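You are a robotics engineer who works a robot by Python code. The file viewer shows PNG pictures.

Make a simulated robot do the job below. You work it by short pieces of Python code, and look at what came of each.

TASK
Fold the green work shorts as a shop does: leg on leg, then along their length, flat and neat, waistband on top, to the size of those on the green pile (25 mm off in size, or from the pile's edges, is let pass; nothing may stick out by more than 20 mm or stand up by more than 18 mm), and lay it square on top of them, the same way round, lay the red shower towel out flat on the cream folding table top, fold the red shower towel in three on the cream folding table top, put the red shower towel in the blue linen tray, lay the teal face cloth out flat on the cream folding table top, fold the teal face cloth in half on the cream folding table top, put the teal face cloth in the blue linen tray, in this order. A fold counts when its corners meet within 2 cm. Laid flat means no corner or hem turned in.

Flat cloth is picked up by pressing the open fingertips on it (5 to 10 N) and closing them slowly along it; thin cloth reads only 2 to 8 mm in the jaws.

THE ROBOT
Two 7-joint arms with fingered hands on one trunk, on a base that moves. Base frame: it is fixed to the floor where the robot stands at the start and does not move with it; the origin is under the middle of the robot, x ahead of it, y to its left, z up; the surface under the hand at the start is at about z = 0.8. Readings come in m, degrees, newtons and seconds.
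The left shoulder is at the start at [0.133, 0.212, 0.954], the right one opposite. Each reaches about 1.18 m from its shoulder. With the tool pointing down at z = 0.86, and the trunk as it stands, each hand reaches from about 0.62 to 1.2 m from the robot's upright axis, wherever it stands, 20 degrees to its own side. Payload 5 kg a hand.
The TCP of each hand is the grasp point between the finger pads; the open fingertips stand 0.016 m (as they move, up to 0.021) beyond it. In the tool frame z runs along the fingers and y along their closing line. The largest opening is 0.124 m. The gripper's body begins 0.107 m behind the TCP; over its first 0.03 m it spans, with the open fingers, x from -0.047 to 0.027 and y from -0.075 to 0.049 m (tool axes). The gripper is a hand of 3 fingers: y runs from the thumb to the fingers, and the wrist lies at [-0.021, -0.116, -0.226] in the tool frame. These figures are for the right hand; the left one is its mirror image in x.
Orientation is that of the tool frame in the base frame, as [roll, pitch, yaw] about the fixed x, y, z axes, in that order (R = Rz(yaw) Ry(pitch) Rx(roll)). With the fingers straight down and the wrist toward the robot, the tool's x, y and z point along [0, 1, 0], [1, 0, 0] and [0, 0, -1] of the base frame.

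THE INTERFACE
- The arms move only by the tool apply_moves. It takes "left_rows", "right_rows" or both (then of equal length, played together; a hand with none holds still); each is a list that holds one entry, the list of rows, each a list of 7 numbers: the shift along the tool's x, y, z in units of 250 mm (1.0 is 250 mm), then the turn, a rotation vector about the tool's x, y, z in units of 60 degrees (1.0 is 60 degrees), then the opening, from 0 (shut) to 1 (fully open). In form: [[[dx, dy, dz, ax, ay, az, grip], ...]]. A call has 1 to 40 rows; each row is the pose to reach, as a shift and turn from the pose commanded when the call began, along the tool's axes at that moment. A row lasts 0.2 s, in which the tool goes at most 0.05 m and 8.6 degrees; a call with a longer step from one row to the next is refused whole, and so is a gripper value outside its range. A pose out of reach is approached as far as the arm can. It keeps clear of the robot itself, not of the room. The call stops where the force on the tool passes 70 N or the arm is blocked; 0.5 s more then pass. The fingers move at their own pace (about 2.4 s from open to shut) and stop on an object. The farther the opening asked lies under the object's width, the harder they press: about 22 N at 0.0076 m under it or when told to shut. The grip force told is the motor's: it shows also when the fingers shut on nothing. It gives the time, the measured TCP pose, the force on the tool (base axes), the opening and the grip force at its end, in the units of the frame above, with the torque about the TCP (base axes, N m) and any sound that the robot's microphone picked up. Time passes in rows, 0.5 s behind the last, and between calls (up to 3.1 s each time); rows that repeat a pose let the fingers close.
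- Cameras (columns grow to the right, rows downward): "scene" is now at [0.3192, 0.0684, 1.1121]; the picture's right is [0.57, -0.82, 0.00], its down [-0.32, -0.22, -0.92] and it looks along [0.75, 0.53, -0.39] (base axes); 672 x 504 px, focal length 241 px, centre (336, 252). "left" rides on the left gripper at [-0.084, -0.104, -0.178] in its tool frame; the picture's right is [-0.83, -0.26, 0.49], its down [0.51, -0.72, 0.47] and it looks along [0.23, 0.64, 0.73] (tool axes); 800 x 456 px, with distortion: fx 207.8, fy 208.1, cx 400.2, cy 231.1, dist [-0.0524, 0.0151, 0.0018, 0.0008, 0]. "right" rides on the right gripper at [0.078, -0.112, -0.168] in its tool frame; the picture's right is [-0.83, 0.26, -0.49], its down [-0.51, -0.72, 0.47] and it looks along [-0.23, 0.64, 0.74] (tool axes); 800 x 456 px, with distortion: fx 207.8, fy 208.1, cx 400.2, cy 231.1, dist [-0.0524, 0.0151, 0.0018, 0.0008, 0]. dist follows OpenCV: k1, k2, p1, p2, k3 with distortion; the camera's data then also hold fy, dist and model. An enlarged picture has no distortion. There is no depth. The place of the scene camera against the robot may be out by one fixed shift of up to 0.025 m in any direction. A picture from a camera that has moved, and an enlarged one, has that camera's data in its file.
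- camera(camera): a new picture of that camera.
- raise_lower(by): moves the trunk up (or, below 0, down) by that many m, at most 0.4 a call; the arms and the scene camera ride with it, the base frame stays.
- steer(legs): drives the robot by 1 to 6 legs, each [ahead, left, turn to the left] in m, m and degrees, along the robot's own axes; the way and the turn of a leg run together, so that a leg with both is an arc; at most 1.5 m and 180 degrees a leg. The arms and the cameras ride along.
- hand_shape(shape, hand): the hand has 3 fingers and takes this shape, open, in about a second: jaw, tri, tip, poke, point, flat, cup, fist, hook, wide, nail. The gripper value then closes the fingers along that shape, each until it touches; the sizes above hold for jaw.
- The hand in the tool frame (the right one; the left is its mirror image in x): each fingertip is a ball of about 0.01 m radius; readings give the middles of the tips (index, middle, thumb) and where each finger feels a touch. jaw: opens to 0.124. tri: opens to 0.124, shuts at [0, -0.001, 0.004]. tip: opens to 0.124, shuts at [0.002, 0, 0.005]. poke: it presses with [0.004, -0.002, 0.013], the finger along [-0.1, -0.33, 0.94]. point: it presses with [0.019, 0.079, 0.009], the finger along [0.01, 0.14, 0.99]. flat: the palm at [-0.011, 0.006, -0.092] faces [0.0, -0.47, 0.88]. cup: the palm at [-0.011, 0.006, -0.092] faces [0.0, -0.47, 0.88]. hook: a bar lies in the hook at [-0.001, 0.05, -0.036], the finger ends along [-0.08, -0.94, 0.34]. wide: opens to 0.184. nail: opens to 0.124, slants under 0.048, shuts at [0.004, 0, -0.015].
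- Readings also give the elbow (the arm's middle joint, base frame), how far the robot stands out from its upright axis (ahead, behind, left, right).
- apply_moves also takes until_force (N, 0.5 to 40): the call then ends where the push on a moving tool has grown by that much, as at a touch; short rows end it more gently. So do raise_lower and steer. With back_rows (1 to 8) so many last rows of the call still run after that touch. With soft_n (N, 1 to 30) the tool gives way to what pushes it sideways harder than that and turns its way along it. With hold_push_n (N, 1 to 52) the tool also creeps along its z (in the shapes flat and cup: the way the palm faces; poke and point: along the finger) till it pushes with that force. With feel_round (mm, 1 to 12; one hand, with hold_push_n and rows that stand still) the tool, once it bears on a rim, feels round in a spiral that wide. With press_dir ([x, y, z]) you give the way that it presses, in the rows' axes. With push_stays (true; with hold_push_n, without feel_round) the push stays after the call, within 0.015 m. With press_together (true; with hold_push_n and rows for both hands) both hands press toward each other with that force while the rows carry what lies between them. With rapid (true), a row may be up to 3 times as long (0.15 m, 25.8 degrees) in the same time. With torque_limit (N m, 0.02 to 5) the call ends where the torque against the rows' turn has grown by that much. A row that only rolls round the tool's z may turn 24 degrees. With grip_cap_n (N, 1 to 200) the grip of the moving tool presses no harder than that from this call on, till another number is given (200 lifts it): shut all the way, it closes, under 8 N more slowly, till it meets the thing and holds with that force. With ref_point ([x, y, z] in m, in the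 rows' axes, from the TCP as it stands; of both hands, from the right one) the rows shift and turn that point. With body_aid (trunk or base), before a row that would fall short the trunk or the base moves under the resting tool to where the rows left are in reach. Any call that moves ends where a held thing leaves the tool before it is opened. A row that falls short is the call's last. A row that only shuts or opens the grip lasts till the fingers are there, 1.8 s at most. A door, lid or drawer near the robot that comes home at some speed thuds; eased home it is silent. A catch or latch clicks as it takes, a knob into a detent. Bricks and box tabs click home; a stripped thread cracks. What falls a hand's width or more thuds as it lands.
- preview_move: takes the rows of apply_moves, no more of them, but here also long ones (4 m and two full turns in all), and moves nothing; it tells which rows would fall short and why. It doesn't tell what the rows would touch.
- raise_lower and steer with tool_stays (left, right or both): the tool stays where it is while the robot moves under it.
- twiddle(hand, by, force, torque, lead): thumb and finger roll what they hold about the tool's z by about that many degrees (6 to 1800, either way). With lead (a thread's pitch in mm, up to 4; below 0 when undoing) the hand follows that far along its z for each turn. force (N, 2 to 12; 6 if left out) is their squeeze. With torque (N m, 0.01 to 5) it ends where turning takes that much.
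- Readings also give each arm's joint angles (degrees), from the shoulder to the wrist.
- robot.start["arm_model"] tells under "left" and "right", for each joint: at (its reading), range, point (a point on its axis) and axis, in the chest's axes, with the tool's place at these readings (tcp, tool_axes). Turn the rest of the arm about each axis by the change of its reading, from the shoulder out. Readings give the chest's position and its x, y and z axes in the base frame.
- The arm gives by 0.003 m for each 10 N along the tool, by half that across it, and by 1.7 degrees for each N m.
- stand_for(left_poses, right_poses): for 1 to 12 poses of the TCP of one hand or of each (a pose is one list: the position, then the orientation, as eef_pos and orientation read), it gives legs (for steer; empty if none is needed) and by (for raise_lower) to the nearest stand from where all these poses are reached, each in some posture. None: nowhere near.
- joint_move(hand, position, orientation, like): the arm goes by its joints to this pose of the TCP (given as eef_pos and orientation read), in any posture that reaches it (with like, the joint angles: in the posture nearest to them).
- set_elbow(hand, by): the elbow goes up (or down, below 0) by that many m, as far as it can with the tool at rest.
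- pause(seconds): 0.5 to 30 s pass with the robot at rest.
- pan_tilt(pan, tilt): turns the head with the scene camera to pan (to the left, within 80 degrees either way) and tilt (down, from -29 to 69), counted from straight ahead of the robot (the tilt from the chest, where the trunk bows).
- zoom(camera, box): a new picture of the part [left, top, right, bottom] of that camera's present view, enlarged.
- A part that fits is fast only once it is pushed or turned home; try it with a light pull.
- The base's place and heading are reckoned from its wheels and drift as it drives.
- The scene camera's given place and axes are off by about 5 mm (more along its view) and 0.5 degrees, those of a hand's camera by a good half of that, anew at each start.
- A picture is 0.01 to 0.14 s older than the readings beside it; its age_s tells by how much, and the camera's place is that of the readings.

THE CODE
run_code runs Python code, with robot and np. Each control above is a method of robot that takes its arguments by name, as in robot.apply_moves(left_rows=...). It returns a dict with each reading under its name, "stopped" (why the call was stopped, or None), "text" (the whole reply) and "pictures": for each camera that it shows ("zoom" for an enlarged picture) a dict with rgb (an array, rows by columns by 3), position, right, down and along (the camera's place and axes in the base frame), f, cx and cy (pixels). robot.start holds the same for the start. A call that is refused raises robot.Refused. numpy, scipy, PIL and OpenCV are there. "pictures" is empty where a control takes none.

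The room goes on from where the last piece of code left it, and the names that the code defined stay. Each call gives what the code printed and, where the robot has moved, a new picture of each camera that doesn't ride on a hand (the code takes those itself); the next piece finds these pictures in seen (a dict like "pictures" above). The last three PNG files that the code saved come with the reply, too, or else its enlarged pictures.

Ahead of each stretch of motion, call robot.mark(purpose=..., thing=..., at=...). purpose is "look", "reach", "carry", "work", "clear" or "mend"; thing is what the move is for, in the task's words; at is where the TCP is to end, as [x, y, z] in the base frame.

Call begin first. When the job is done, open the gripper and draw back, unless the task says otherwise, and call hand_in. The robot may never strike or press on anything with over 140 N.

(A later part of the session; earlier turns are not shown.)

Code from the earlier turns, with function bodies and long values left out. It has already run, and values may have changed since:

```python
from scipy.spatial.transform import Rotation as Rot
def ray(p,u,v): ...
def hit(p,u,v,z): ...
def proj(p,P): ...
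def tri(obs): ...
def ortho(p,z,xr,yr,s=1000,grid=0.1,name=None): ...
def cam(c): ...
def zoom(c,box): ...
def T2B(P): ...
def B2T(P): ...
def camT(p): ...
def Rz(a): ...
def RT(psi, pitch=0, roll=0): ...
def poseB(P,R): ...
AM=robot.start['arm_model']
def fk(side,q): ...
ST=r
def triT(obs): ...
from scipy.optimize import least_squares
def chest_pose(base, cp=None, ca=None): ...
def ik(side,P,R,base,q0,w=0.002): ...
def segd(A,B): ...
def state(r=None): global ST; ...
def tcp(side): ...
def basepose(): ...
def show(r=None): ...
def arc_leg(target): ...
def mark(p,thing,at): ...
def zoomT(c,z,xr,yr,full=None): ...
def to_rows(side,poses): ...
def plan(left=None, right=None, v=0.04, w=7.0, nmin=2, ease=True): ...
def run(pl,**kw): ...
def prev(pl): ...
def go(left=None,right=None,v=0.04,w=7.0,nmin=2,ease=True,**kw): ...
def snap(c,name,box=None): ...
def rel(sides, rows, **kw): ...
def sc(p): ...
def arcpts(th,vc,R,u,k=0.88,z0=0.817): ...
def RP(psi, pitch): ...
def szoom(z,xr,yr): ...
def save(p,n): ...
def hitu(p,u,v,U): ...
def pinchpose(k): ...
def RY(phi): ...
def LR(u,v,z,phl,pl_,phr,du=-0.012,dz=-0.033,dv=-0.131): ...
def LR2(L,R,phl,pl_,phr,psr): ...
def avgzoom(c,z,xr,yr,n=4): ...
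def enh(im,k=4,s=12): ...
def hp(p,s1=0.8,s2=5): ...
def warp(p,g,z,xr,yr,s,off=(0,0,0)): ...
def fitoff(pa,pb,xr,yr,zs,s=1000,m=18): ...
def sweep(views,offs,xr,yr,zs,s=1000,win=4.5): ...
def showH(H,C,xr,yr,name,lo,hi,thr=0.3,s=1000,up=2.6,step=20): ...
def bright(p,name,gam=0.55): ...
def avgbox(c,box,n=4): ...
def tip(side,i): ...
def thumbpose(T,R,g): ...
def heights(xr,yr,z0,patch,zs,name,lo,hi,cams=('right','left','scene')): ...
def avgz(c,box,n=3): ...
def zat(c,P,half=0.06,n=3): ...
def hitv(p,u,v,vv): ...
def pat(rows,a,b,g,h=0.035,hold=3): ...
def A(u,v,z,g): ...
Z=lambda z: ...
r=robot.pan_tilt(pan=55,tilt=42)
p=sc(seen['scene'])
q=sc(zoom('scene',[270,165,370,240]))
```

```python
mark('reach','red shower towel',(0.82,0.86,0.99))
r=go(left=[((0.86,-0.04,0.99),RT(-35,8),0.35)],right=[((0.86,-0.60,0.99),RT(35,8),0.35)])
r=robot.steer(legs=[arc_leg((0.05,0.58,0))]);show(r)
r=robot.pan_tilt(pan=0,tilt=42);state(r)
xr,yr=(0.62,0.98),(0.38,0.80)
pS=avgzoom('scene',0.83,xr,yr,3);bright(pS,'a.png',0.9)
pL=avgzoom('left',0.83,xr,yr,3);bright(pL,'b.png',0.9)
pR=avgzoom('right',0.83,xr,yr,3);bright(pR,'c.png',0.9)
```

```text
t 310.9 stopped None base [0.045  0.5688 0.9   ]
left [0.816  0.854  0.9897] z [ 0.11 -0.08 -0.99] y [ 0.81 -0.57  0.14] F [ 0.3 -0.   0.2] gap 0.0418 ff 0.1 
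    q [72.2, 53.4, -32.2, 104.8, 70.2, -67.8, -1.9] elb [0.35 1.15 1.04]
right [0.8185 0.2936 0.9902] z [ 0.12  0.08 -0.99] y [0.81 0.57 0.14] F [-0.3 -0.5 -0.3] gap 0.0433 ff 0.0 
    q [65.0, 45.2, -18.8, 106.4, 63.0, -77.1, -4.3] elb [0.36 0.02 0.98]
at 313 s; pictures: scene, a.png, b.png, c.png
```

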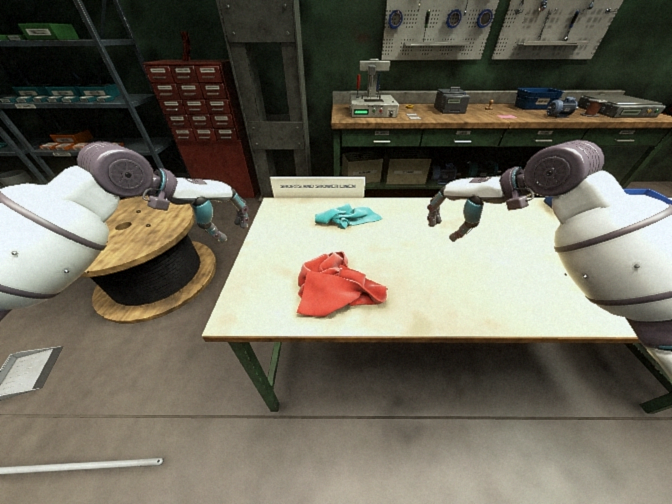

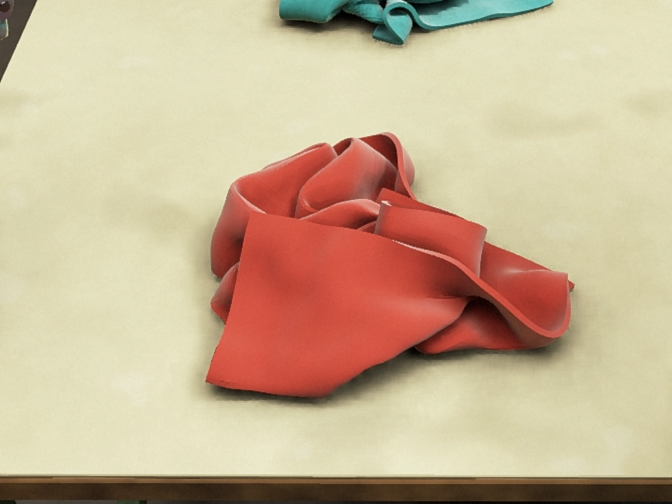

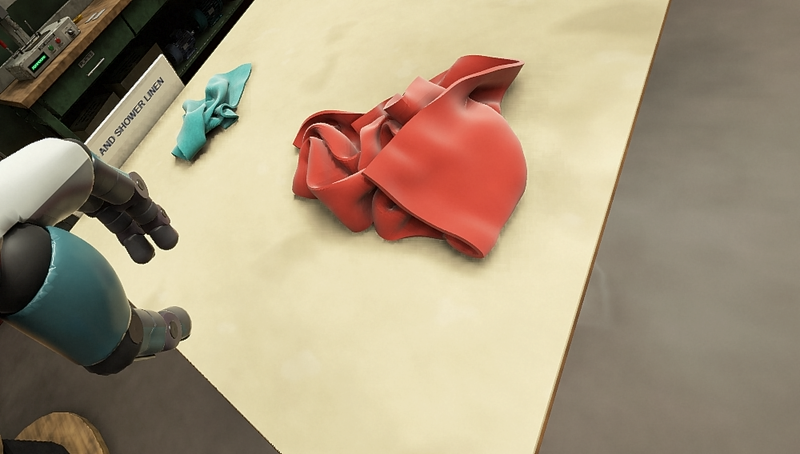

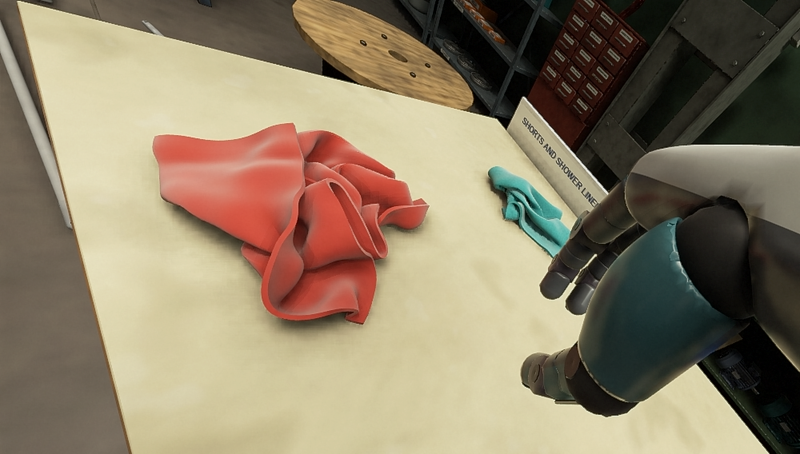

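```python
pR=zat('right',(0.78,0.53,0.83),0.19);bright(pR,'a.png',0.9)
pL=zat('left',(0.78,0.62,0.83),0.2);bright(pL,'b.png',0.9)
pS=zat('scene',(0.77,0.56,0.83),0.17);bright(pS,'c.png',0.9)
```

```text
at 313 s; pictures: a.png, b.png, c.png
```

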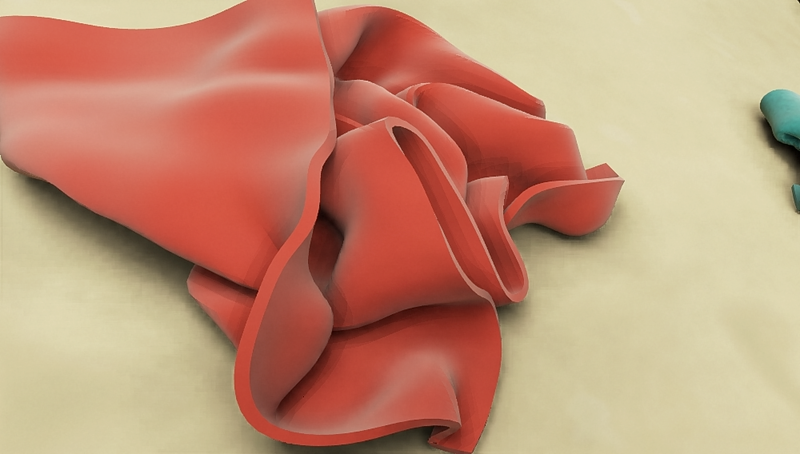

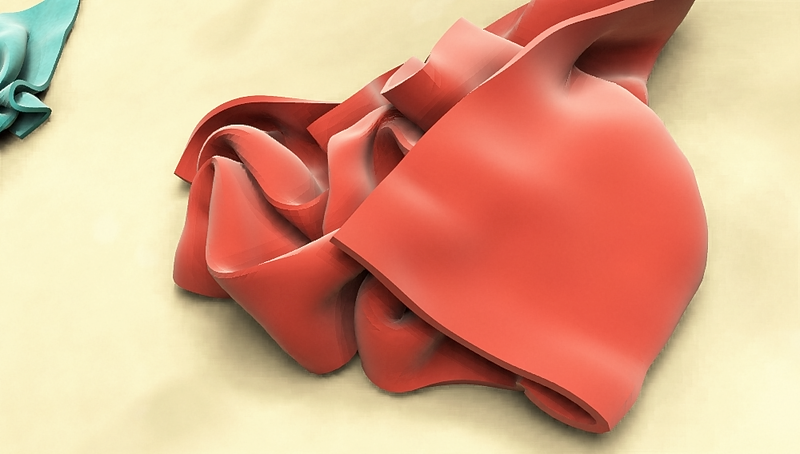

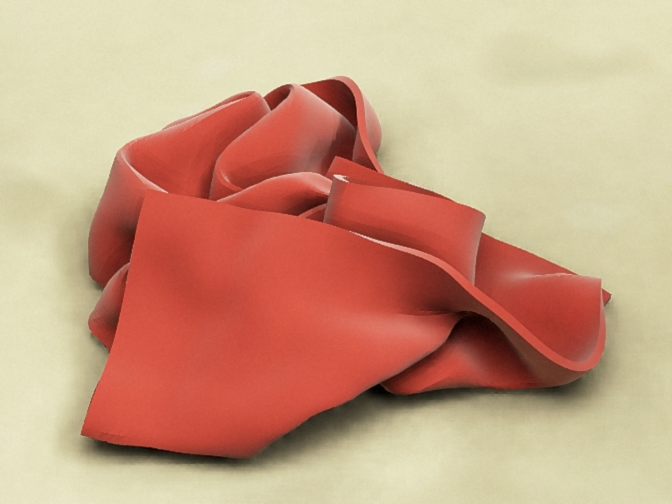

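```python
pR2=zat('right',(0.78,0.53,0.83),0.24);bright(pR2,'a.png',0.9)
print('A',tri([(pL,333,237),(pS,146,193)]))
print('B',tri([(pR,474,451),(pS,611,297)]))
print('C',tri([(pR,507,177),(pS,337,156),(pL,307,126)]))
print('D',tri([(pR,606,163),(pL,175,174)]))
print('AB1',tri([(pR,322,160),(pS,400,245)]),'AB2',tri([(pR,240,400),(pS,575,368)]),'AB3',tri([(pR,458,422),(pS,600,279)]))
print('BC1',tri([(pR,392,120),(pS,335,177),(pL,382,92)]),'BC2',tri([(pR,517,300),(pS,484,214),(pL,462,18)]))
print('DA',tri([(pL,605,430),(pS,82,434)]))
print('CD',tri([(pR,623,180),(pS,345,77)]))
```

```text
A (array([0.7845, 0.6537, 0.8616]), [0.0036, 0.0036])
B (array([0.7685, 0.4189, 0.8018]), [0.0025, 0.0025])
C (array([0.8407, 0.5612, 0.831 ]), [0.0031, 0.0027, 0.0049])
D (array([0.9192, 0.5937, 0.8099]), [0.003, 0.003])
AB1 (array([0.7465, 0.5323, 0.8696]), [0.0051, 0.0051]) AB2 (array([0.7002, 0.4511, 0.8345]), [0.0036, 0.0036]) AB3 (array([0.764 , 0.4271, 0.8202]), [0.0015, 0.0015])
BC1 (array([0.7911, 0.5649, 0.866 ]), [0.0068, 0.0045, 0.0087]) BC2 (array([0.8016, 0.4788, 0.8317]), [0.0066, 0.0061, 0.0046])
DA (array([0.6816, 0.6782, 0.8028]), [0.0026, 0.0026])
CD (array([0.9031, 0.555 , 0.8308]), [0.0006, 0.0006])
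at 313 s; pictures: a.png
```

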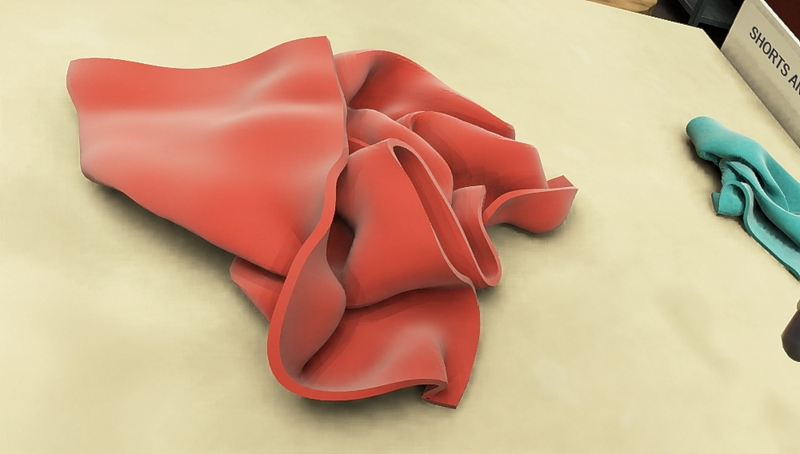

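```python
p=zat('right',(0.84,0.55,0.83),0.08);bright(p,'a.png',0.7)
p=zat('left',(0.84,0.58,0.83),0.09);bright(p,'b.png',0.7)
p=zat('left',(0.74,0.68,0.82),0.08);bright(p,'c.png',0.7)
```

```text
at 313 s; pictures: a.png, b.png, c.png
```

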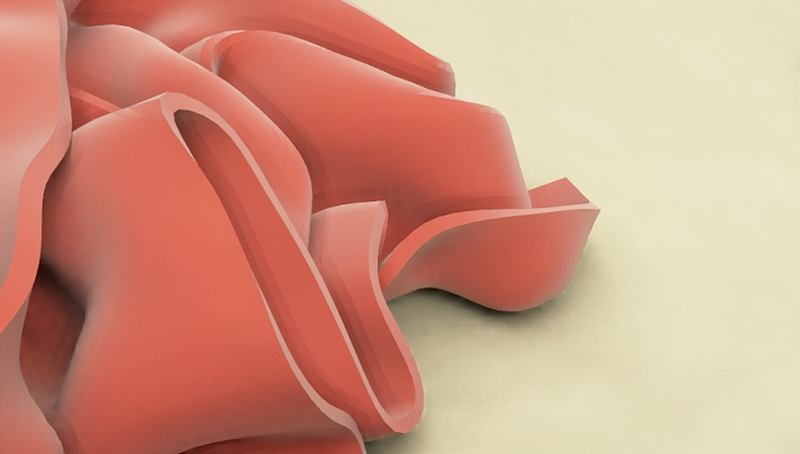

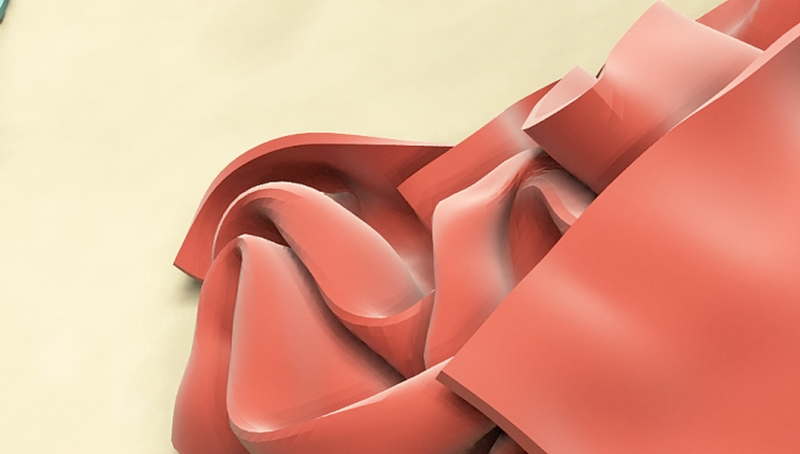

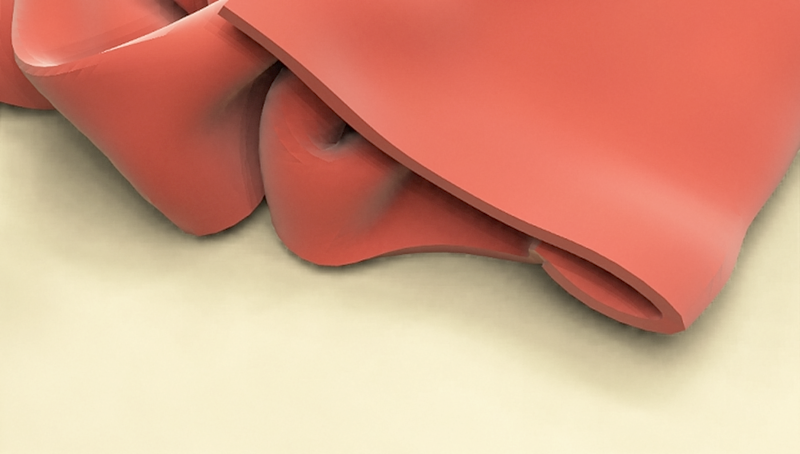

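```python
pa=zat('left',(0.78,0.66,0.845),0.06);bright(pa,'a.png',0.6)
pb=zat('scene',(0.78,0.66,0.845),0.06);bright(pb,'b.png',0.7)
pc=zat('right',(0.78,0.66,0.845),0.06);bright(pc,'c.png',0.7)
print(pa['position'],pb['position'],pc['position'])
```

```text
[0.6578 0.8402 1.1515] [0.3017 0.567  1.3665] [0.6849 0.2796 1.1185]
at 313 s; pictures: a.png, b.png, c.png
```

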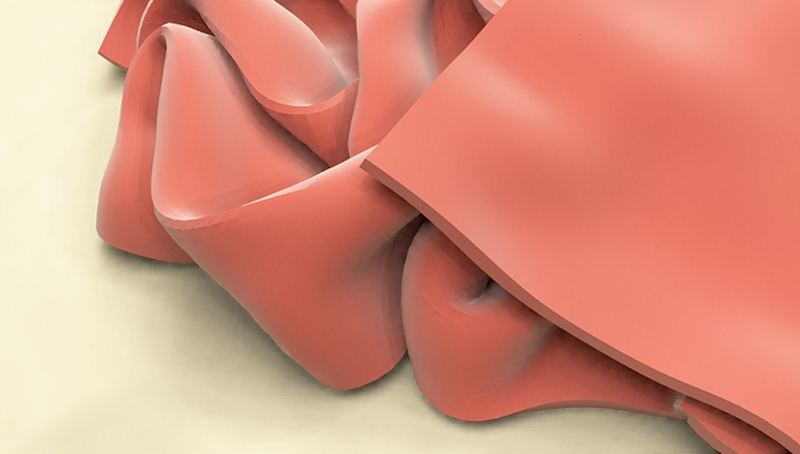

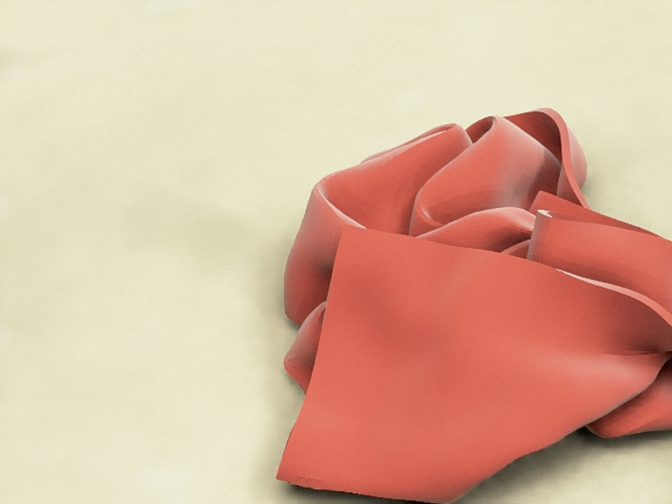

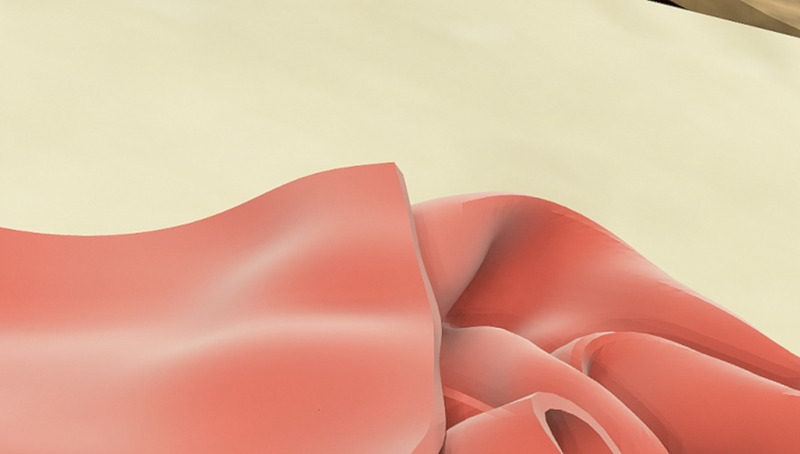

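```python
print('A',tri([(pa,363,160),(pb,342,226),(pc,395,162)]))
print('A lr',tri([(pa,363,160),(pc,395,162)]))
def curve3(p1,pts1,p2,pts2):
    # for points on a curve in p1 find the matching point on polyline pts2 in p2
    pts2=np.array(pts2,float);t=np.linspace(0,len(pts2)-1,300);Q=np.stack([np.interp(t,np.arange(len(pts2)),pts2[:,i]) for i in(0,1)],1);out=[]
    for u,v in pts1:
        best=min((tri([(p1,u,v),(p2,a,b)]) for a,b in Q),key=lambda x:x[1][0]);out.append(best[0].round(4))
    return out
print(curve3(pa,[(400,186),(440,215),(490,258),(540,302),(620,352),(700,392)],pc,[(395,162),(350,167),(310,175),(270,191),(220,214),(170,229),(90,236),(0,228)]))
print('ridge end',tri([(pa,165,220),(pb,318,185),(pc,520,195)]))
print('roll tip',tri([(pa,470,420),(pb,286,365)]))
for pitch in(50,40):
  for psi in(-100,-85):
    R=RT(psi,pitch);print(psi,pitch);prev(plan(left=[((0.77,0.75,0.92),R,0.3),((0.768,0.645,0.86),R,0.3)]))
```

```text
A (array([0.7811, 0.6558, 0.8669]), [0.0046, 0.0033, 0.002])
A lr (array([0.782 , 0.6563, 0.8687]), [0.0031, 0.0031])
[array([0.7755, 0.6585, 0.8644]), array([0.7656, 0.661 , 0.8586]), array([0.754 , 0.664 , 0.8483]), array([0.7426, 0.6666, 0.8371]), array([0.7251, 0.6693, 0.8273]), array([0.7082, 0.6722, 0.8236])]
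ridge end (array([0.8242, 0.6775, 0.8497]), [0.0117, 0.0046, 0.0099])
roll tip (array([0.7554, 0.6854, 0.791 ]), [0.0023, 0.0023])
-100 50
rows 16 every row is in reach
left fingertips at the last pose, as now bent (base frame): [[0.504, 0.839, 0.881], [0.527, 0.843, 0.881], [0.506, 0.881, 0.834]]
-85 50
rows 14 every row is in reach
left fingertips at the last pose, as now bent (base frame): [[0.51, 0.839, 0.881], [0.532, 0.849, 0.881], [0.501, 0.88, 0.834]]
-100 40
rows 15 every row is in reach
left fingertips at the last pose, as now bent (base frame): [[0.504, 0.836, 0.877], [0.528, 0.84, 0.877], [0.505, 0.886, 0.837]]
-85 40
rows 13 every row is in reach
left fingertips at the last pose, as now bent (base frame): [[0.512, 0.836, 0.877], [0.533, 0.846, 0.877], [0.5, 0.884, 0.837]]
at 313 s; pictures: scene
```

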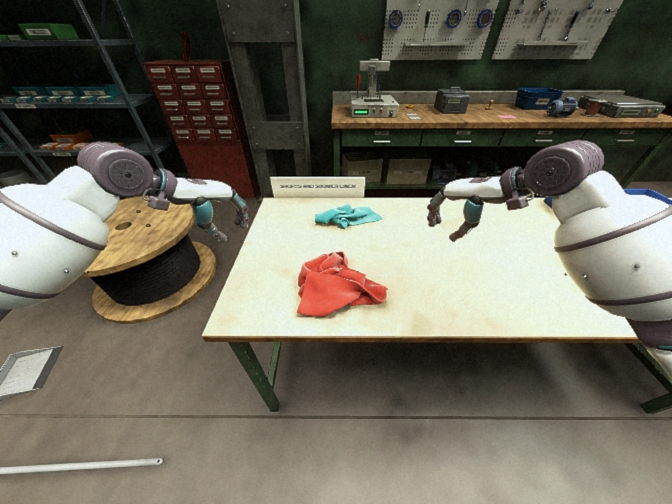

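```python
def rollz(R,a): return R@Rot.from_euler('z',a,degrees=True).as_matrix()
RA=rollz(RT(-100,52),15);print(RA.round(2))
if RA[0,1]>-0.2: RA=rollz(RT(-100,52),-15);print(RA.round(2))
F=np.array([0.765,0.642,0.858])
mark('reach','red shower towel',F)
pl=plan(left=[((0.79,0.76,0.92),rollz(RT(-85,42),10) if RA[0,1]<-0.2 else RA,0.27),(F+[0.006,0.055,0.004],RA,0.25)],
        right=[((0.80,0.33,0.95),RT(55,10),0.35),((0.78,0.36,0.92),RT(70,12),0.35)],v=0.035,w=7)
prev(pl)
for i in range(0,len(pl['left']),3):
    P,R,g=pl['left'][i];print(P.round(3),'cam',(P+R@[-0.084,-0.104,-0.178]).round(3),'wr',(P+R@[0.021,-0.116,-0.226]).round(3))
q,err,ang,pts=ik('left',F,RA,basepose(),np.array(ST['left_joint angles']),0.01);print(q.round(),err,pts.round(3))
```

```text
[[ 0.92 -0.36 -0.14]
 [-0.32 -0.54 -0.78]
 [ 0.2   0.76 -0.62]]
rows 15 every row is in reach
left fingertips at the last pose, as now bent (base frame): [[0.481, 0.891, 0.881], [0.505, 0.891, 0.886], [0.5, 0.931, 0.836]]
right fingertips at the last pose, as now bent (base frame): [[0.606, 0.631, 0.922], [0.631, 0.631, 0.922], [0.615, 0.569, 0.911]]
[0.816 0.853 0.99 ] cam [0.662 0.867 1.149] wr [0.71  0.963 1.194]
[0.813 0.839 0.981] cam [0.655 0.917 1.118] wr [0.724 1.002 1.156]
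[0.805 0.811 0.96 ] cam [0.666 0.95  1.064] wr [0.754 1.017 1.1  ]
[0.794 0.773 0.931] cam [0.695 0.961 0.998] wr [0.795 1.006 1.036]
[0.779 0.724 0.887] cam [0.737 0.94  0.916] wr [0.844 0.96  0.956]
[  64.   16.  -16.   66.  112. -103.  -93.] 7.140341733555179e-06 [[0.117 0.698 1.232]
 [0.116 0.782 1.232]
 [0.197 0.822 1.121]
 [0.417 0.909 0.881]
 [0.562 0.906 0.869]
 [0.857 0.873 0.913]
 [0.839 0.821 0.911]
 [0.765 0.642 0.858]]
at 313 s; pictures: scene
```

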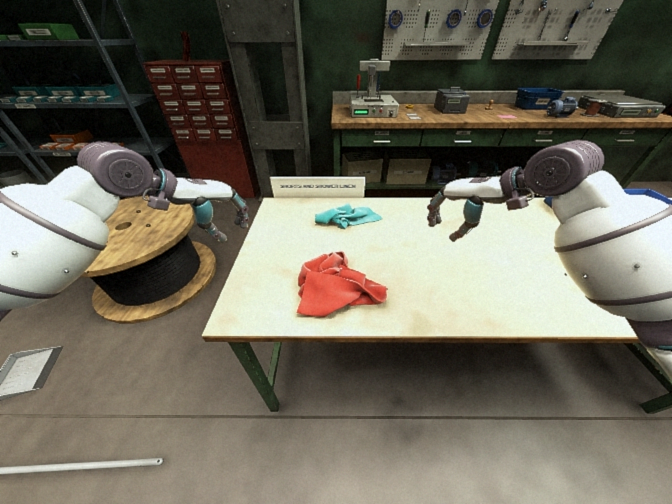

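```python
n=np.array([-0.55,0.1,0.83]);q0=np.array(ST['left_joint angles']);print(AM['left']['range'])
for base in[basepose(),np.array([0.02,0.72,0])]:
  for psi,pitch,roll in[(-100,52,15),(-90,48,20),(-85,45,25),(-75,45,30),(-75,50,30),(-60,50,40)]:
    R=rollz(RT(psi,pitch),roll)
    for qq in(q0,q0+np.array([25,0,20,0,-20,0,0])):
        q,err,ang,pts=ik('left',F,R,base,qq,0.05)
        print(base[1].round(2),psi,pitch,roll,'ang',np.degrees(np.arccos(R[:,1]@n)).round(),q.round(),'elb',pts[3].round(2),'wr',pts[5].round(2),'camz',(F+R@[-0.084,-0.104,-0.178])[2].round(3))
```

```text
[[-66.0, 170.0], [-23.0, 147.0], [-147.0, 147.0], [2.0, 144.0], [-164.0, 164.0], [-115.0, 115.0], [-172.0, 172.0]]
0.57 -100 52 15 ang 39.0 [  64.   16.  -16.   66.  112. -103.  -93.] elb [0.42 0.91 0.88] wr [0.86 0.87 0.91] camz 0.871
0.57 -100 52 15 ang 39.0 [  63.   10.   -5.   66.  103. -109.  -91.] elb [0.42 0.86 0.87] wr [0.86 0.87 0.91] camz 0.871
0.57 -90 48 20 ang 45.0 [ 61.  19. -17.  75. 110. -94. -93.] elb [0.39 0.94 0.87] wr [0.82 0.88 0.93] camz 0.883
0.57 -90 48 20 ang 45.0 [  59.   13.   -8.   75.  102. -100.  -91.] elb [0.39 0.89 0.85] wr [0.82 0.88 0.93] camz 0.883
0.57 -85 45 25 ang 48.0 [ 60.  21. -19.  79. 108. -90. -93.] elb [0.38 0.95 0.87] wr [0.81 0.87 0.95] camz 0.892
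0.57 -85 45 25 ang 48.0 [ 59.  15. -10.  79. 100. -97. -91.] elb [0.38 0.91 0.85] wr [0.81 0.87 0.95] camz 0.892
0.57 -75 45 30 ang 52.0 [ 57.  23. -18.  85. 106. -83. -93.] elb [0.36 0.97 0.86] wr [0.78 0.88 0.95] camz 0.89
0.57 -75 45 30 ang 52.0 [ 55.  17. -10.  85.  99. -89. -91.] elb [0.36 0.92 0.84] wr [0.78 0.88 0.95] camz 0.89
0.57 -75 50 30 ang 48.0 [ 55.  21. -15.  84. 108. -84. -96.] elb [0.35 0.95 0.85] wr [0.78 0.88 0.93] camz 0.871
0.57 -75 50 30 ang 48.0 [ 54.  15.  -7.  84. 100. -91. -95.] elb [0.35 0.9  0.83] wr [0.78 0.88 0.93] camz 0.871
0.57 -60 50 40 ang 54.0 [ 50.  24. -15.  93. 103. -72. -98.] elb [0.31 0.97 0.84] wr [0.73 0.88 0.95] camz 0.87
0.57 -60 50 40 ang 54.0 [ 49.  18.  -9.  93.  97. -79. -96.] elb [0.31 0.93 0.82] wr [0.73 0.88 0.95] camz 0.87
0.72 -100 52 15 ang 39.0 [ 68.   7. -21.  61. 107. -94. -94.] elb [0.43 0.98 0.89] wr [0.86 0.87 0.91] camz 0.871
0.72 -100 52 15 ang 39.0 [  66.    1.  -11.   61.   98. -100.  -93.] elb [0.42 0.94 0.88] wr [0.86 0.87 0.91] camz 0.871
0.72 -90 48 20 ang 45.0 [ 65.  10. -23.  71. 104. -85. -92.] elb [0.4  1.   0.87] wr [0.82 0.88 0.93] camz 0.883
0.72 -90 48 20 ang 45.0 [ 63.   5. -15.  71.  96. -91. -91.] elb [0.4  0.97 0.86] wr [0.82 0.88 0.93] camz 0.883
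0.72 -85 45 25 ang 48.0 [ 64.  12. -26.  75. 102. -82. -92.] elb [0.4  1.02 0.87] wr [0.81 0.87 0.95] camz 0.892
0.72 -85 45 25 ang 48.0 [ 62.   7. -18.  75.  95. -87. -91.] elb [0.39 0.98 0.86] wr [0.81 0.87 0.95] camz 0.892
0.72 -75 45 30 ang 52.0 [ 61.  15. -27.  82. 100. -73. -90.] elb [0.38 1.04 0.86] wr [0.78 0.88 0.95] camz 0.89
0.72 -75 45 30 ang 52.0 [ 59.  10. -20.  82.  93. -79. -89.] elb [0.37 1.   0.85] wr [0.78 0.88 0.95] camz 0.89
0.72 -75 50 30 ang 48.0 [ 59.  13. -23.  81. 102. -74. -95.] elb [0.37 1.03 0.85] wr [0.78 0.88 0.93] camz 0.871
0.72 -75 50 30 ang 48.0 [ 57.   8. -16.  81.  95. -80. -94.] elb [0.36 0.99 0.84] wr [0.78 0.88 0.93] camz 0.871
0.72 -60 50 40 ang 54.0 [ 56.  17. -27.  90.  96. -62. -94.] elb [0.34 1.06 0.84] wr [0.73 0.88 0.95] camz 0.87
0.72 -60 50 40 ang 54.0 [ 54.  12. -21.  90.  91. -67. -93.] elb [0.33 1.02 0.83] wr [0.73 0.88 0.95] camz 0.87
at 313 s; pictures: none, as the robot has not moved
```

```python
def ike(side,P,R,base,q0,ez):
    cp,cR=chest_pose(base);Pc=cR.T@(np.array(P)-cp);Rc=cR.T@R
    rg=np.array(AM[side]['range']);lo=rg[:,0]+2;hi=rg[:,1]-2
    q0=np.clip(q0,lo+.1,hi-.1)
    def f(q):
        p,R_,pts=fk(side,q)
        return np.r_[(p-Pc)*10,Rot.from_matrix(R_@Rc.T).as_rotvec()*2,((cR@pts[3]+cp)[2]-ez)*1.0,0.001*np.radians(q-q0)]
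    s=least_squares(f,q0,bounds=(lo,hi),max_nfev=100)
    p,R_,pts=fk(side,s.x)
    return s.x,np.linalg.norm(p-Pc),np.degrees(np.linalg.norm(Rot.from_matrix(R_@Rc.T).as_rotvec())),np.vstack([pts,p])@cR.T+cp
for psi,pitch,roll in[(-100,52,15),(-95,50,5),(-90,48,20),(-85,45,10)]:
    R=rollz(RT(psi,pitch),roll)
    for ez in(0.95,1.02,1.1):
        q,err,ang,pts=ike('left',F,R,basepose(),q0,ez)
        print(psi,pitch,roll,'ang',np.degrees(np.arccos(R[:,1]@n)).round(),q.round(),round(err,4),'elb',pts[3].round(2),'wr',pts[5].round(2))
```

```text
-100 52 15 ang 39.0 [  73.   30.  -46.   66.  137.  -88. -103.] 0.0 elb [0.43 1.   0.95] wr [0.86 0.87 0.91]
-100 52 15 ang 39.0 [  85.   36.  -71.   66.  156.  -82. -114.] 0.0 elb [0.46 1.04 1.02] wr [0.86 0.87 0.91]
-100 52 15 ang 39.0 [  89.   37.  -79.   66.  162.  -80. -117.] 0.0002 elb [0.47 1.04 1.04] wr [0.86 0.87 0.91]
-95 50 5 ang 50.0 [ 70.  35. -48.  74. 139. -74. -95.] 0.0 elb [0.4  1.04 0.95] wr [0.82 0.88 0.92]
-95 50 5 ang 50.0 [  82.   41.  -71.   74.  158.  -67. -105.] 0.0 elb [0.43 1.07 1.02] wr [0.82 0.88 0.92]
-95 50 5 ang 50.0 [  86.   42.  -77.   75.  162.  -66. -108.] 0.0003 elb [0.44 1.08 1.04] wr [0.82 0.88 0.92]
-90 48 20 ang 45.0 [  71.   34.  -46.   75.  134.  -78. -103.] 0.0 elb [0.41 1.03 0.95] wr [0.82 0.88 0.93]
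-90 48 20 ang 45.0 [  83.   40.  -69.   75.  152.  -71. -112.] 0.0 elb [0.44 1.07 1.02] wr [0.82 0.88 0.93]
-90 48 20 ang 45.0 [  91.   42.  -82.   75.  162.  -68. -119.] 0.0002 elb [0.45 1.08 1.06] wr [0.82 0.88 0.93]
-85 45 10 ang 55.0 [ 68.  39. -46.  83. 133. -64. -91.] 0.0 elb [0.38 1.06 0.95] wr [0.79 0.88 0.94]
-85 45 10 ang 55.0 [  80.   45.  -67.   83.  150.  -56. -102.] 0.0 elb [0.41 1.1  1.02] wr [0.79 0.88 0.94]
-85 45 10 ang 55.0 [  89.   46.  -82.   83.  162.  -53. -109.] 0.0002 elb [0.43 1.11 1.07] wr [0.79 0.88 0.94]
at 313 s; pictures: none, as the robot has not moved
```

```python
RA=rollz(RT(-92,48),18)
mark('reach','red shower towel',F)
pl=plan(left=[((0.775,0.72,0.925),RA,0.25)],right=[((0.78,0.33,0.94),RT(70,12),0.35)],v=0.035,w=7)
r=run(pl);show(r)
```

```text
t 315.7 stopped None base [0.045  0.5688 0.9   ]
left [0.7751 0.7199 0.9258] z [-0.03 -0.74 -0.67] y [-0.33 -0.62  0.71] F [ 0.4 -0.1 -0.3] gap 0.0322 ff 0.1 
    q [67.1, 30.7, -23.7, 74.0, 123.7, -93.7, -90.9] elb [0.41 1.01 0.93]
right [0.7798 0.3296 0.9399] z [ 0.07  0.2  -0.98] y [0.34 0.92 0.21] F [ 0.1 -0.5 -0.5] gap 0.0433 ff 0.0 
    q [62.7, 42.9, -19.0, 98.9, 87.1, -80.1, -41.5] elb [0.36 0.04 0.96]
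  > left joints allow a turn about the tool's z of: [90.0, -250.0]
  > right joints allow a turn about the tool's z of: [120.0, -150.0]
at 316 s; pictures: scene
```

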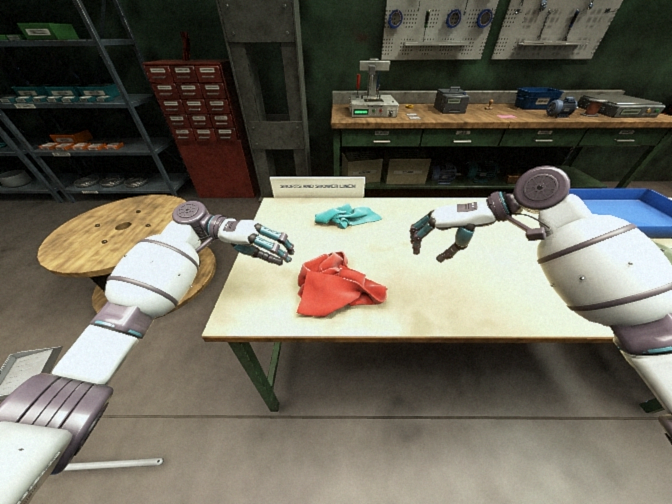

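```python
r=robot.set_elbow(hand='left',by=0.06);show(r)
r=go(left=[(F+[0.003,0.055,0.022],RA,0.25),(F+[0.003,0.032,0.001],RA,0.25)],v=0.025);show(r)
print([tip('left',i).round(4) for i in range(3)])
pa=zat('left',(0.77,0.66,0.85),0.07);bright(pa,'a.png',0.6)
pb=zat('scene',(0.77,0.67,0.85),0.06);bright(pb,'b.png',0.7)
pc=zat('right',(0.77,0.66,0.85),0.06);bright(pc,'c.png',0.7)
```

```text
t 316.9 stopped None base [0.045  0.5688 0.9   ]
left [0.7751 0.7201 0.9254] z [-0.02 -0.74 -0.67] y [-0.33 -0.63  0.71] F [ 0.6  0.1 -0.4] gap 0.0322 ff 0.1 
    q [74.7, 40.0, -43.8, 74.0, 138.8, -84.6, -98.8] elb [0.41 1.07 0.99]
right [0.7798 0.3298 0.94  ] z [ 0.07  0.2  -0.98] y [0.34 0.92 0.21] F [-0.1 -0.4 -0.3] gap 0.0433 ff 0.1 
    q [62.8, 42.9, -19.0, 98.9, 87.1, -80.1, -41.4] elb [0.36 0.04 0.96]
t 318.5 stopped None base [0.045  0.5688 0.9   ]
left [0.7678 0.674  0.8587] z [-0.03 -0.74 -0.67] y [-0.33 -0.62  0.71] F [ 0.4 -0.  -0.1] gap 0.0322 ff 0.2 
    q [71.7, 36.3, -46.3, 72.4, 136.5, -81.5, -103.2] elb [0.41 1.04 0.96]
right [0.7798 0.3298 0.9402] z [ 0.07  0.2  -0.98] y [0.34 0.92 0.21] F [-0.4 -0.4 -0.4] gap 0.0433 ff 0.0 
    q [62.8, 42.9, -19.0, 98.9, 87.1, -80.1, -41.4] elb [0.36 0.04 0.96]
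  > left joints allow a turn about the tool's z of: [90.0, -80.0]
[array([0.7511, 0.6563, 0.8708]), array([0.7731, 0.6509, 0.8773]), array([0.7769, 0.6877, 0.8361])]
at 319 s; pictures: scene, a.png, b.png, c.png
```

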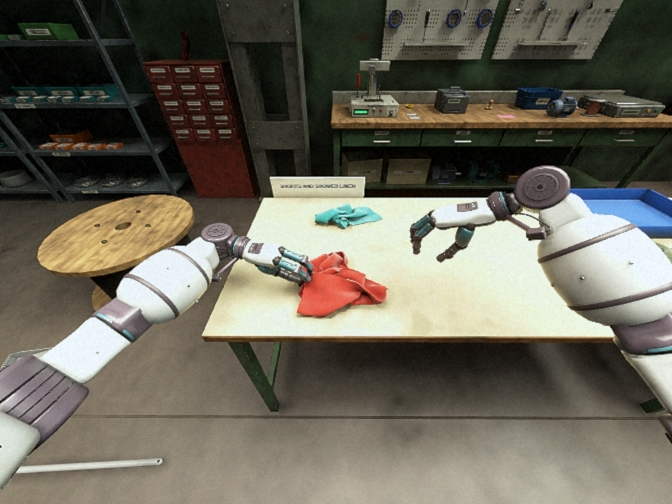

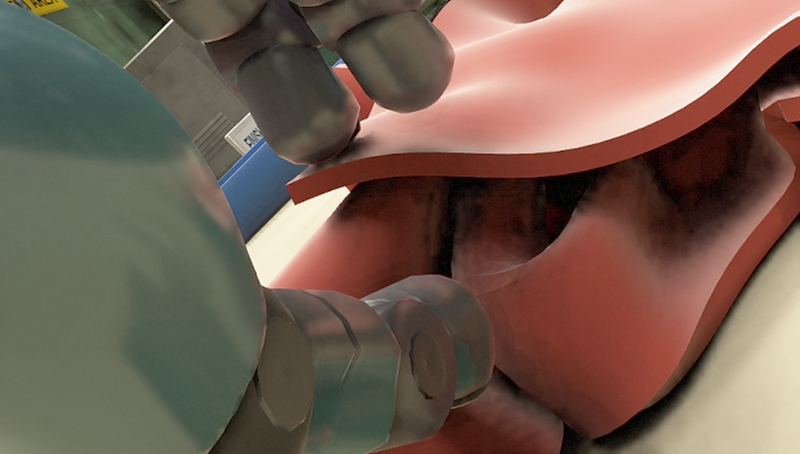

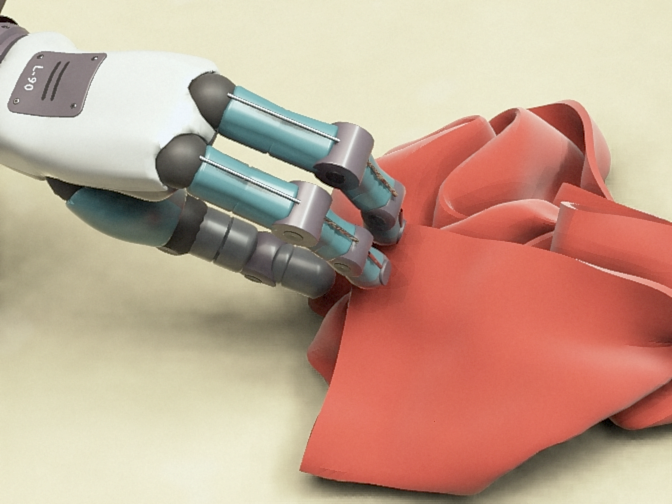

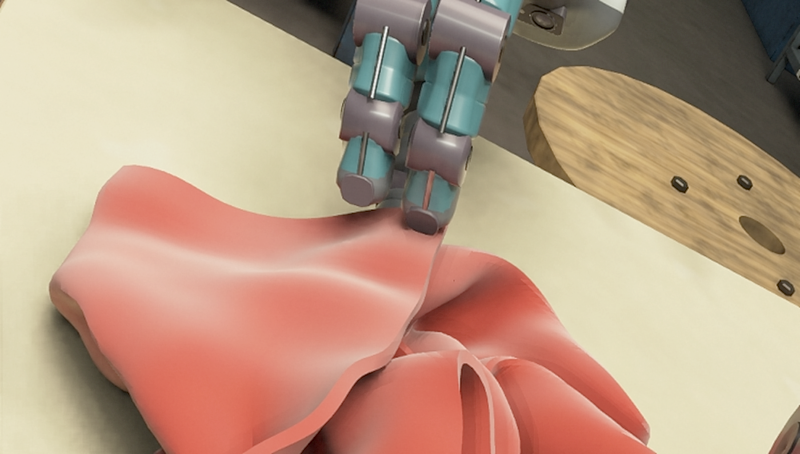

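```python
rows=[((0,-0.008,0.003),0.25),((0,-0.018,0.005),0.24),((0,-0.027,0.005),0.2),((0,-0.031,0.004),0.12),((0,-0.032,0.003),0.04),((0,-0.032,0.003),0.0)]
r=rel(['left'],rows);show(r)
pa=zat('left',(0.77,0.65,0.86),0.07);bright(pa,'a.png',0.6)
pb=zat('scene',(0.77,0.65,0.85),0.06);bright(pb,'b.png',0.7)
```

```text
t 320.4 stopped None base [0.045  0.5688 0.9   ]
left [0.7677 0.642  0.8624] z [-0.03 -0.74 -0.67] y [-0.33 -0.63  0.71] F [ 0.5  0.1 -0.1] gap 0.0 ff 7.7 
    q [71.7, 34.4, -46.3, 73.9, 135.0, -79.2, -101.5] elb [0.42 1.03 0.95]
right [0.7799 0.3297 0.94  ] z [ 0.07  0.2  -0.98] y [0.34 0.92 0.21] F [-0.1 -0.3 -0.3] gap 0.0433 ff 0.0 
    q [62.8, 42.9, -19.0, 98.9, 87.1, -80.1, -41.4] elb [0.36 0.04 0.96]
  > left joints allow a turn about the tool's z of: [90.0, -80.0]
at 320 s; pictures: scene, a.png, b.png
```

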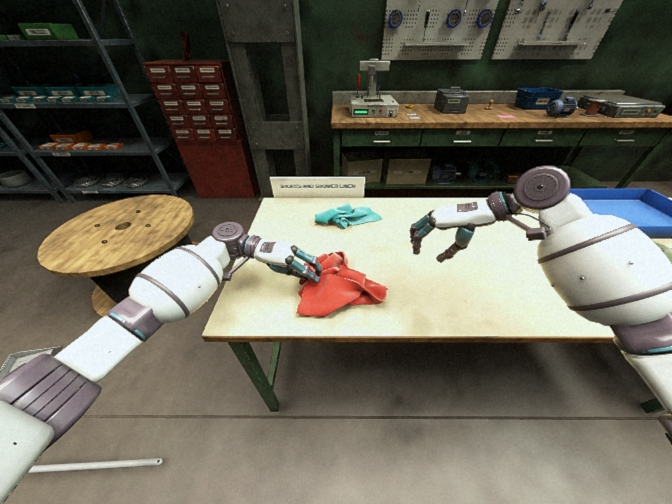

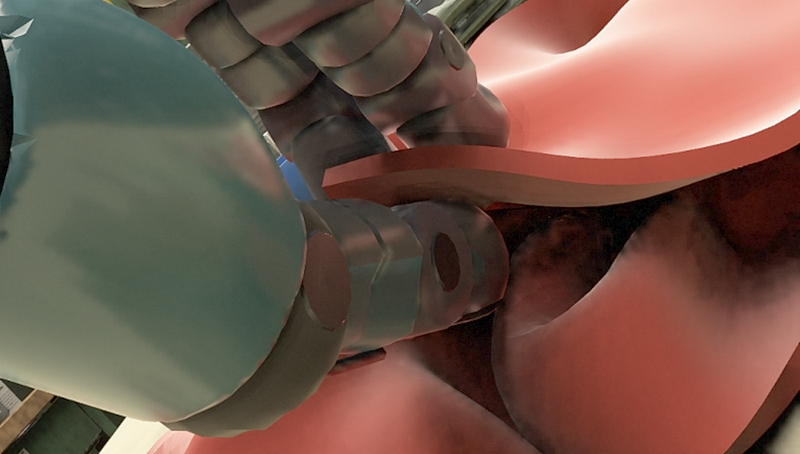

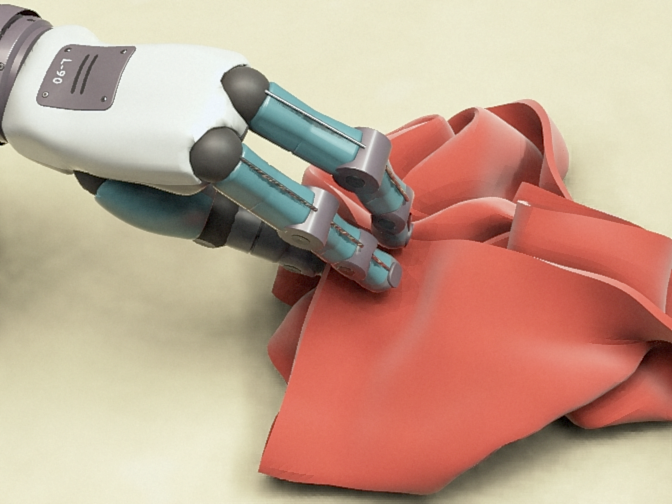

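```python
pa=zat('right',(0.76,0.44,0.81),0.07);bright(pa,'a.png',0.7)
pb=zat('scene',(0.76,0.44,0.81),0.06);bright(pb,'b.png',0.7)
print(ST['left_finger_force'])
```

```text
7.7
at 320 s; pictures: a.png, b.png
```

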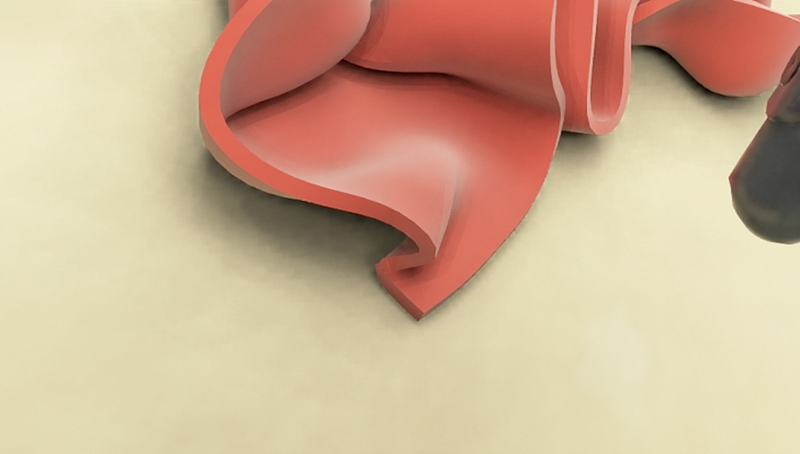

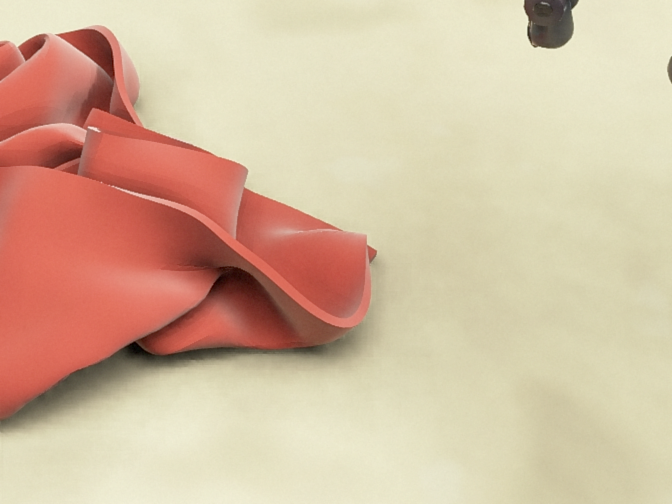

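```python
mark('work','red shower towel',(0.665,0.60,1.04))
RA2=rollz(RT(-80,40),5)
pl=plan(left=[((0.765,0.645,0.90),RA,0.0),((0.72,0.63,0.98),RA2,0),((0.665,0.60,1.04),RA2,0)],v=0.025)
prev(pl);r=run(pl);show(r)
pa=zat('right',(0.76,0.46,0.83),0.14);bright(pa,'a.png',0.8)
pb=zat('scene',(0.76,0.52,0.88),0.2);bright(pb,'b.png',0.8)
```

```text
rows 11 every row is in reach
left fingertips at the last pose, as now bent (base frame): [[0.423, 0.775, 1.041], [0.445, 0.786, 1.042], [0.424, 0.796, 1.027]]
t 323.8 stopped None base [0.045  0.5688 0.9   ]
left [0.6655 0.6003 1.041 ] z [ 0.11 -0.64 -0.77] y [ 0.05 -0.77  0.64] F [ 0.7 -0.  -0.8] gap 0.0 ff 21.5 
    q [77.0, 54.0, -51.2, 116.0, 123.0, -41.1, -54.8] elb [0.36 1.15 1.05]
right [0.7799 0.3297 0.94  ] z [ 0.07  0.2  -0.98] y [0.34 0.92 0.21] F [-0.2 -0.2 -0.4] gap 0.0433 ff 0.1 
    q [62.6, 42.9, -19.0, 98.8, 87.0, -80.0, -41.5] elb [0.36 0.04 0.96]
  > left joints allow a turn about the tool's z of: [160.0, -20.0]
at 325 s; pictures: scene, a.png, b.png
```

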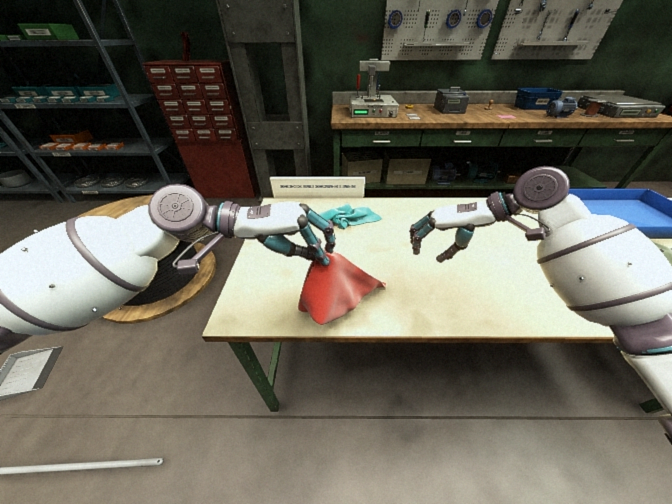

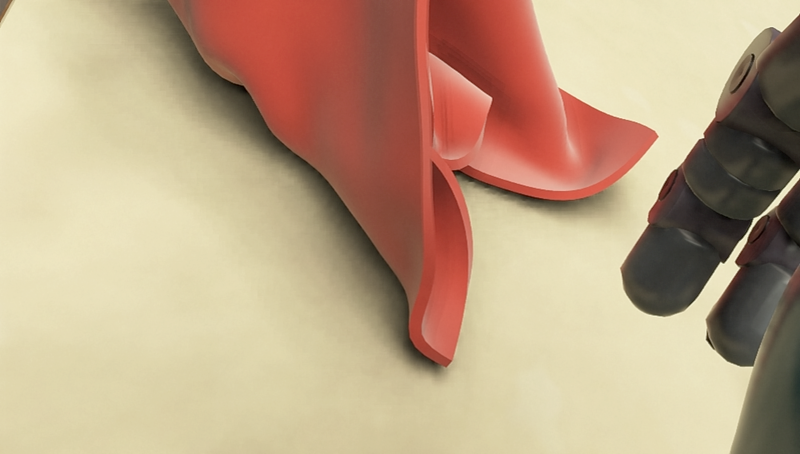

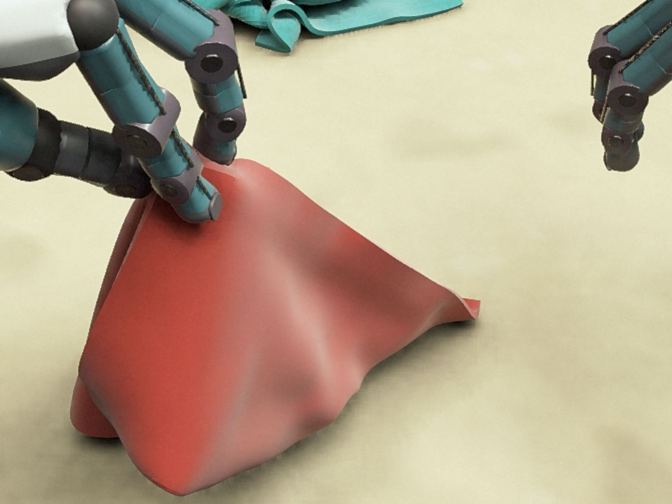

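```python
pa=zat('right',(0.765,0.44,0.815),0.05);bright(pa,'a.png',0.8)
pb=zat('scene',(0.765,0.44,0.815),0.05);bright(pb,'b.png',0.8)
pc=camT(cam('right'));bright(pc,'c.png',0.8)
```

```text
at 325 s; pictures: a.png, b.png, c.png
```

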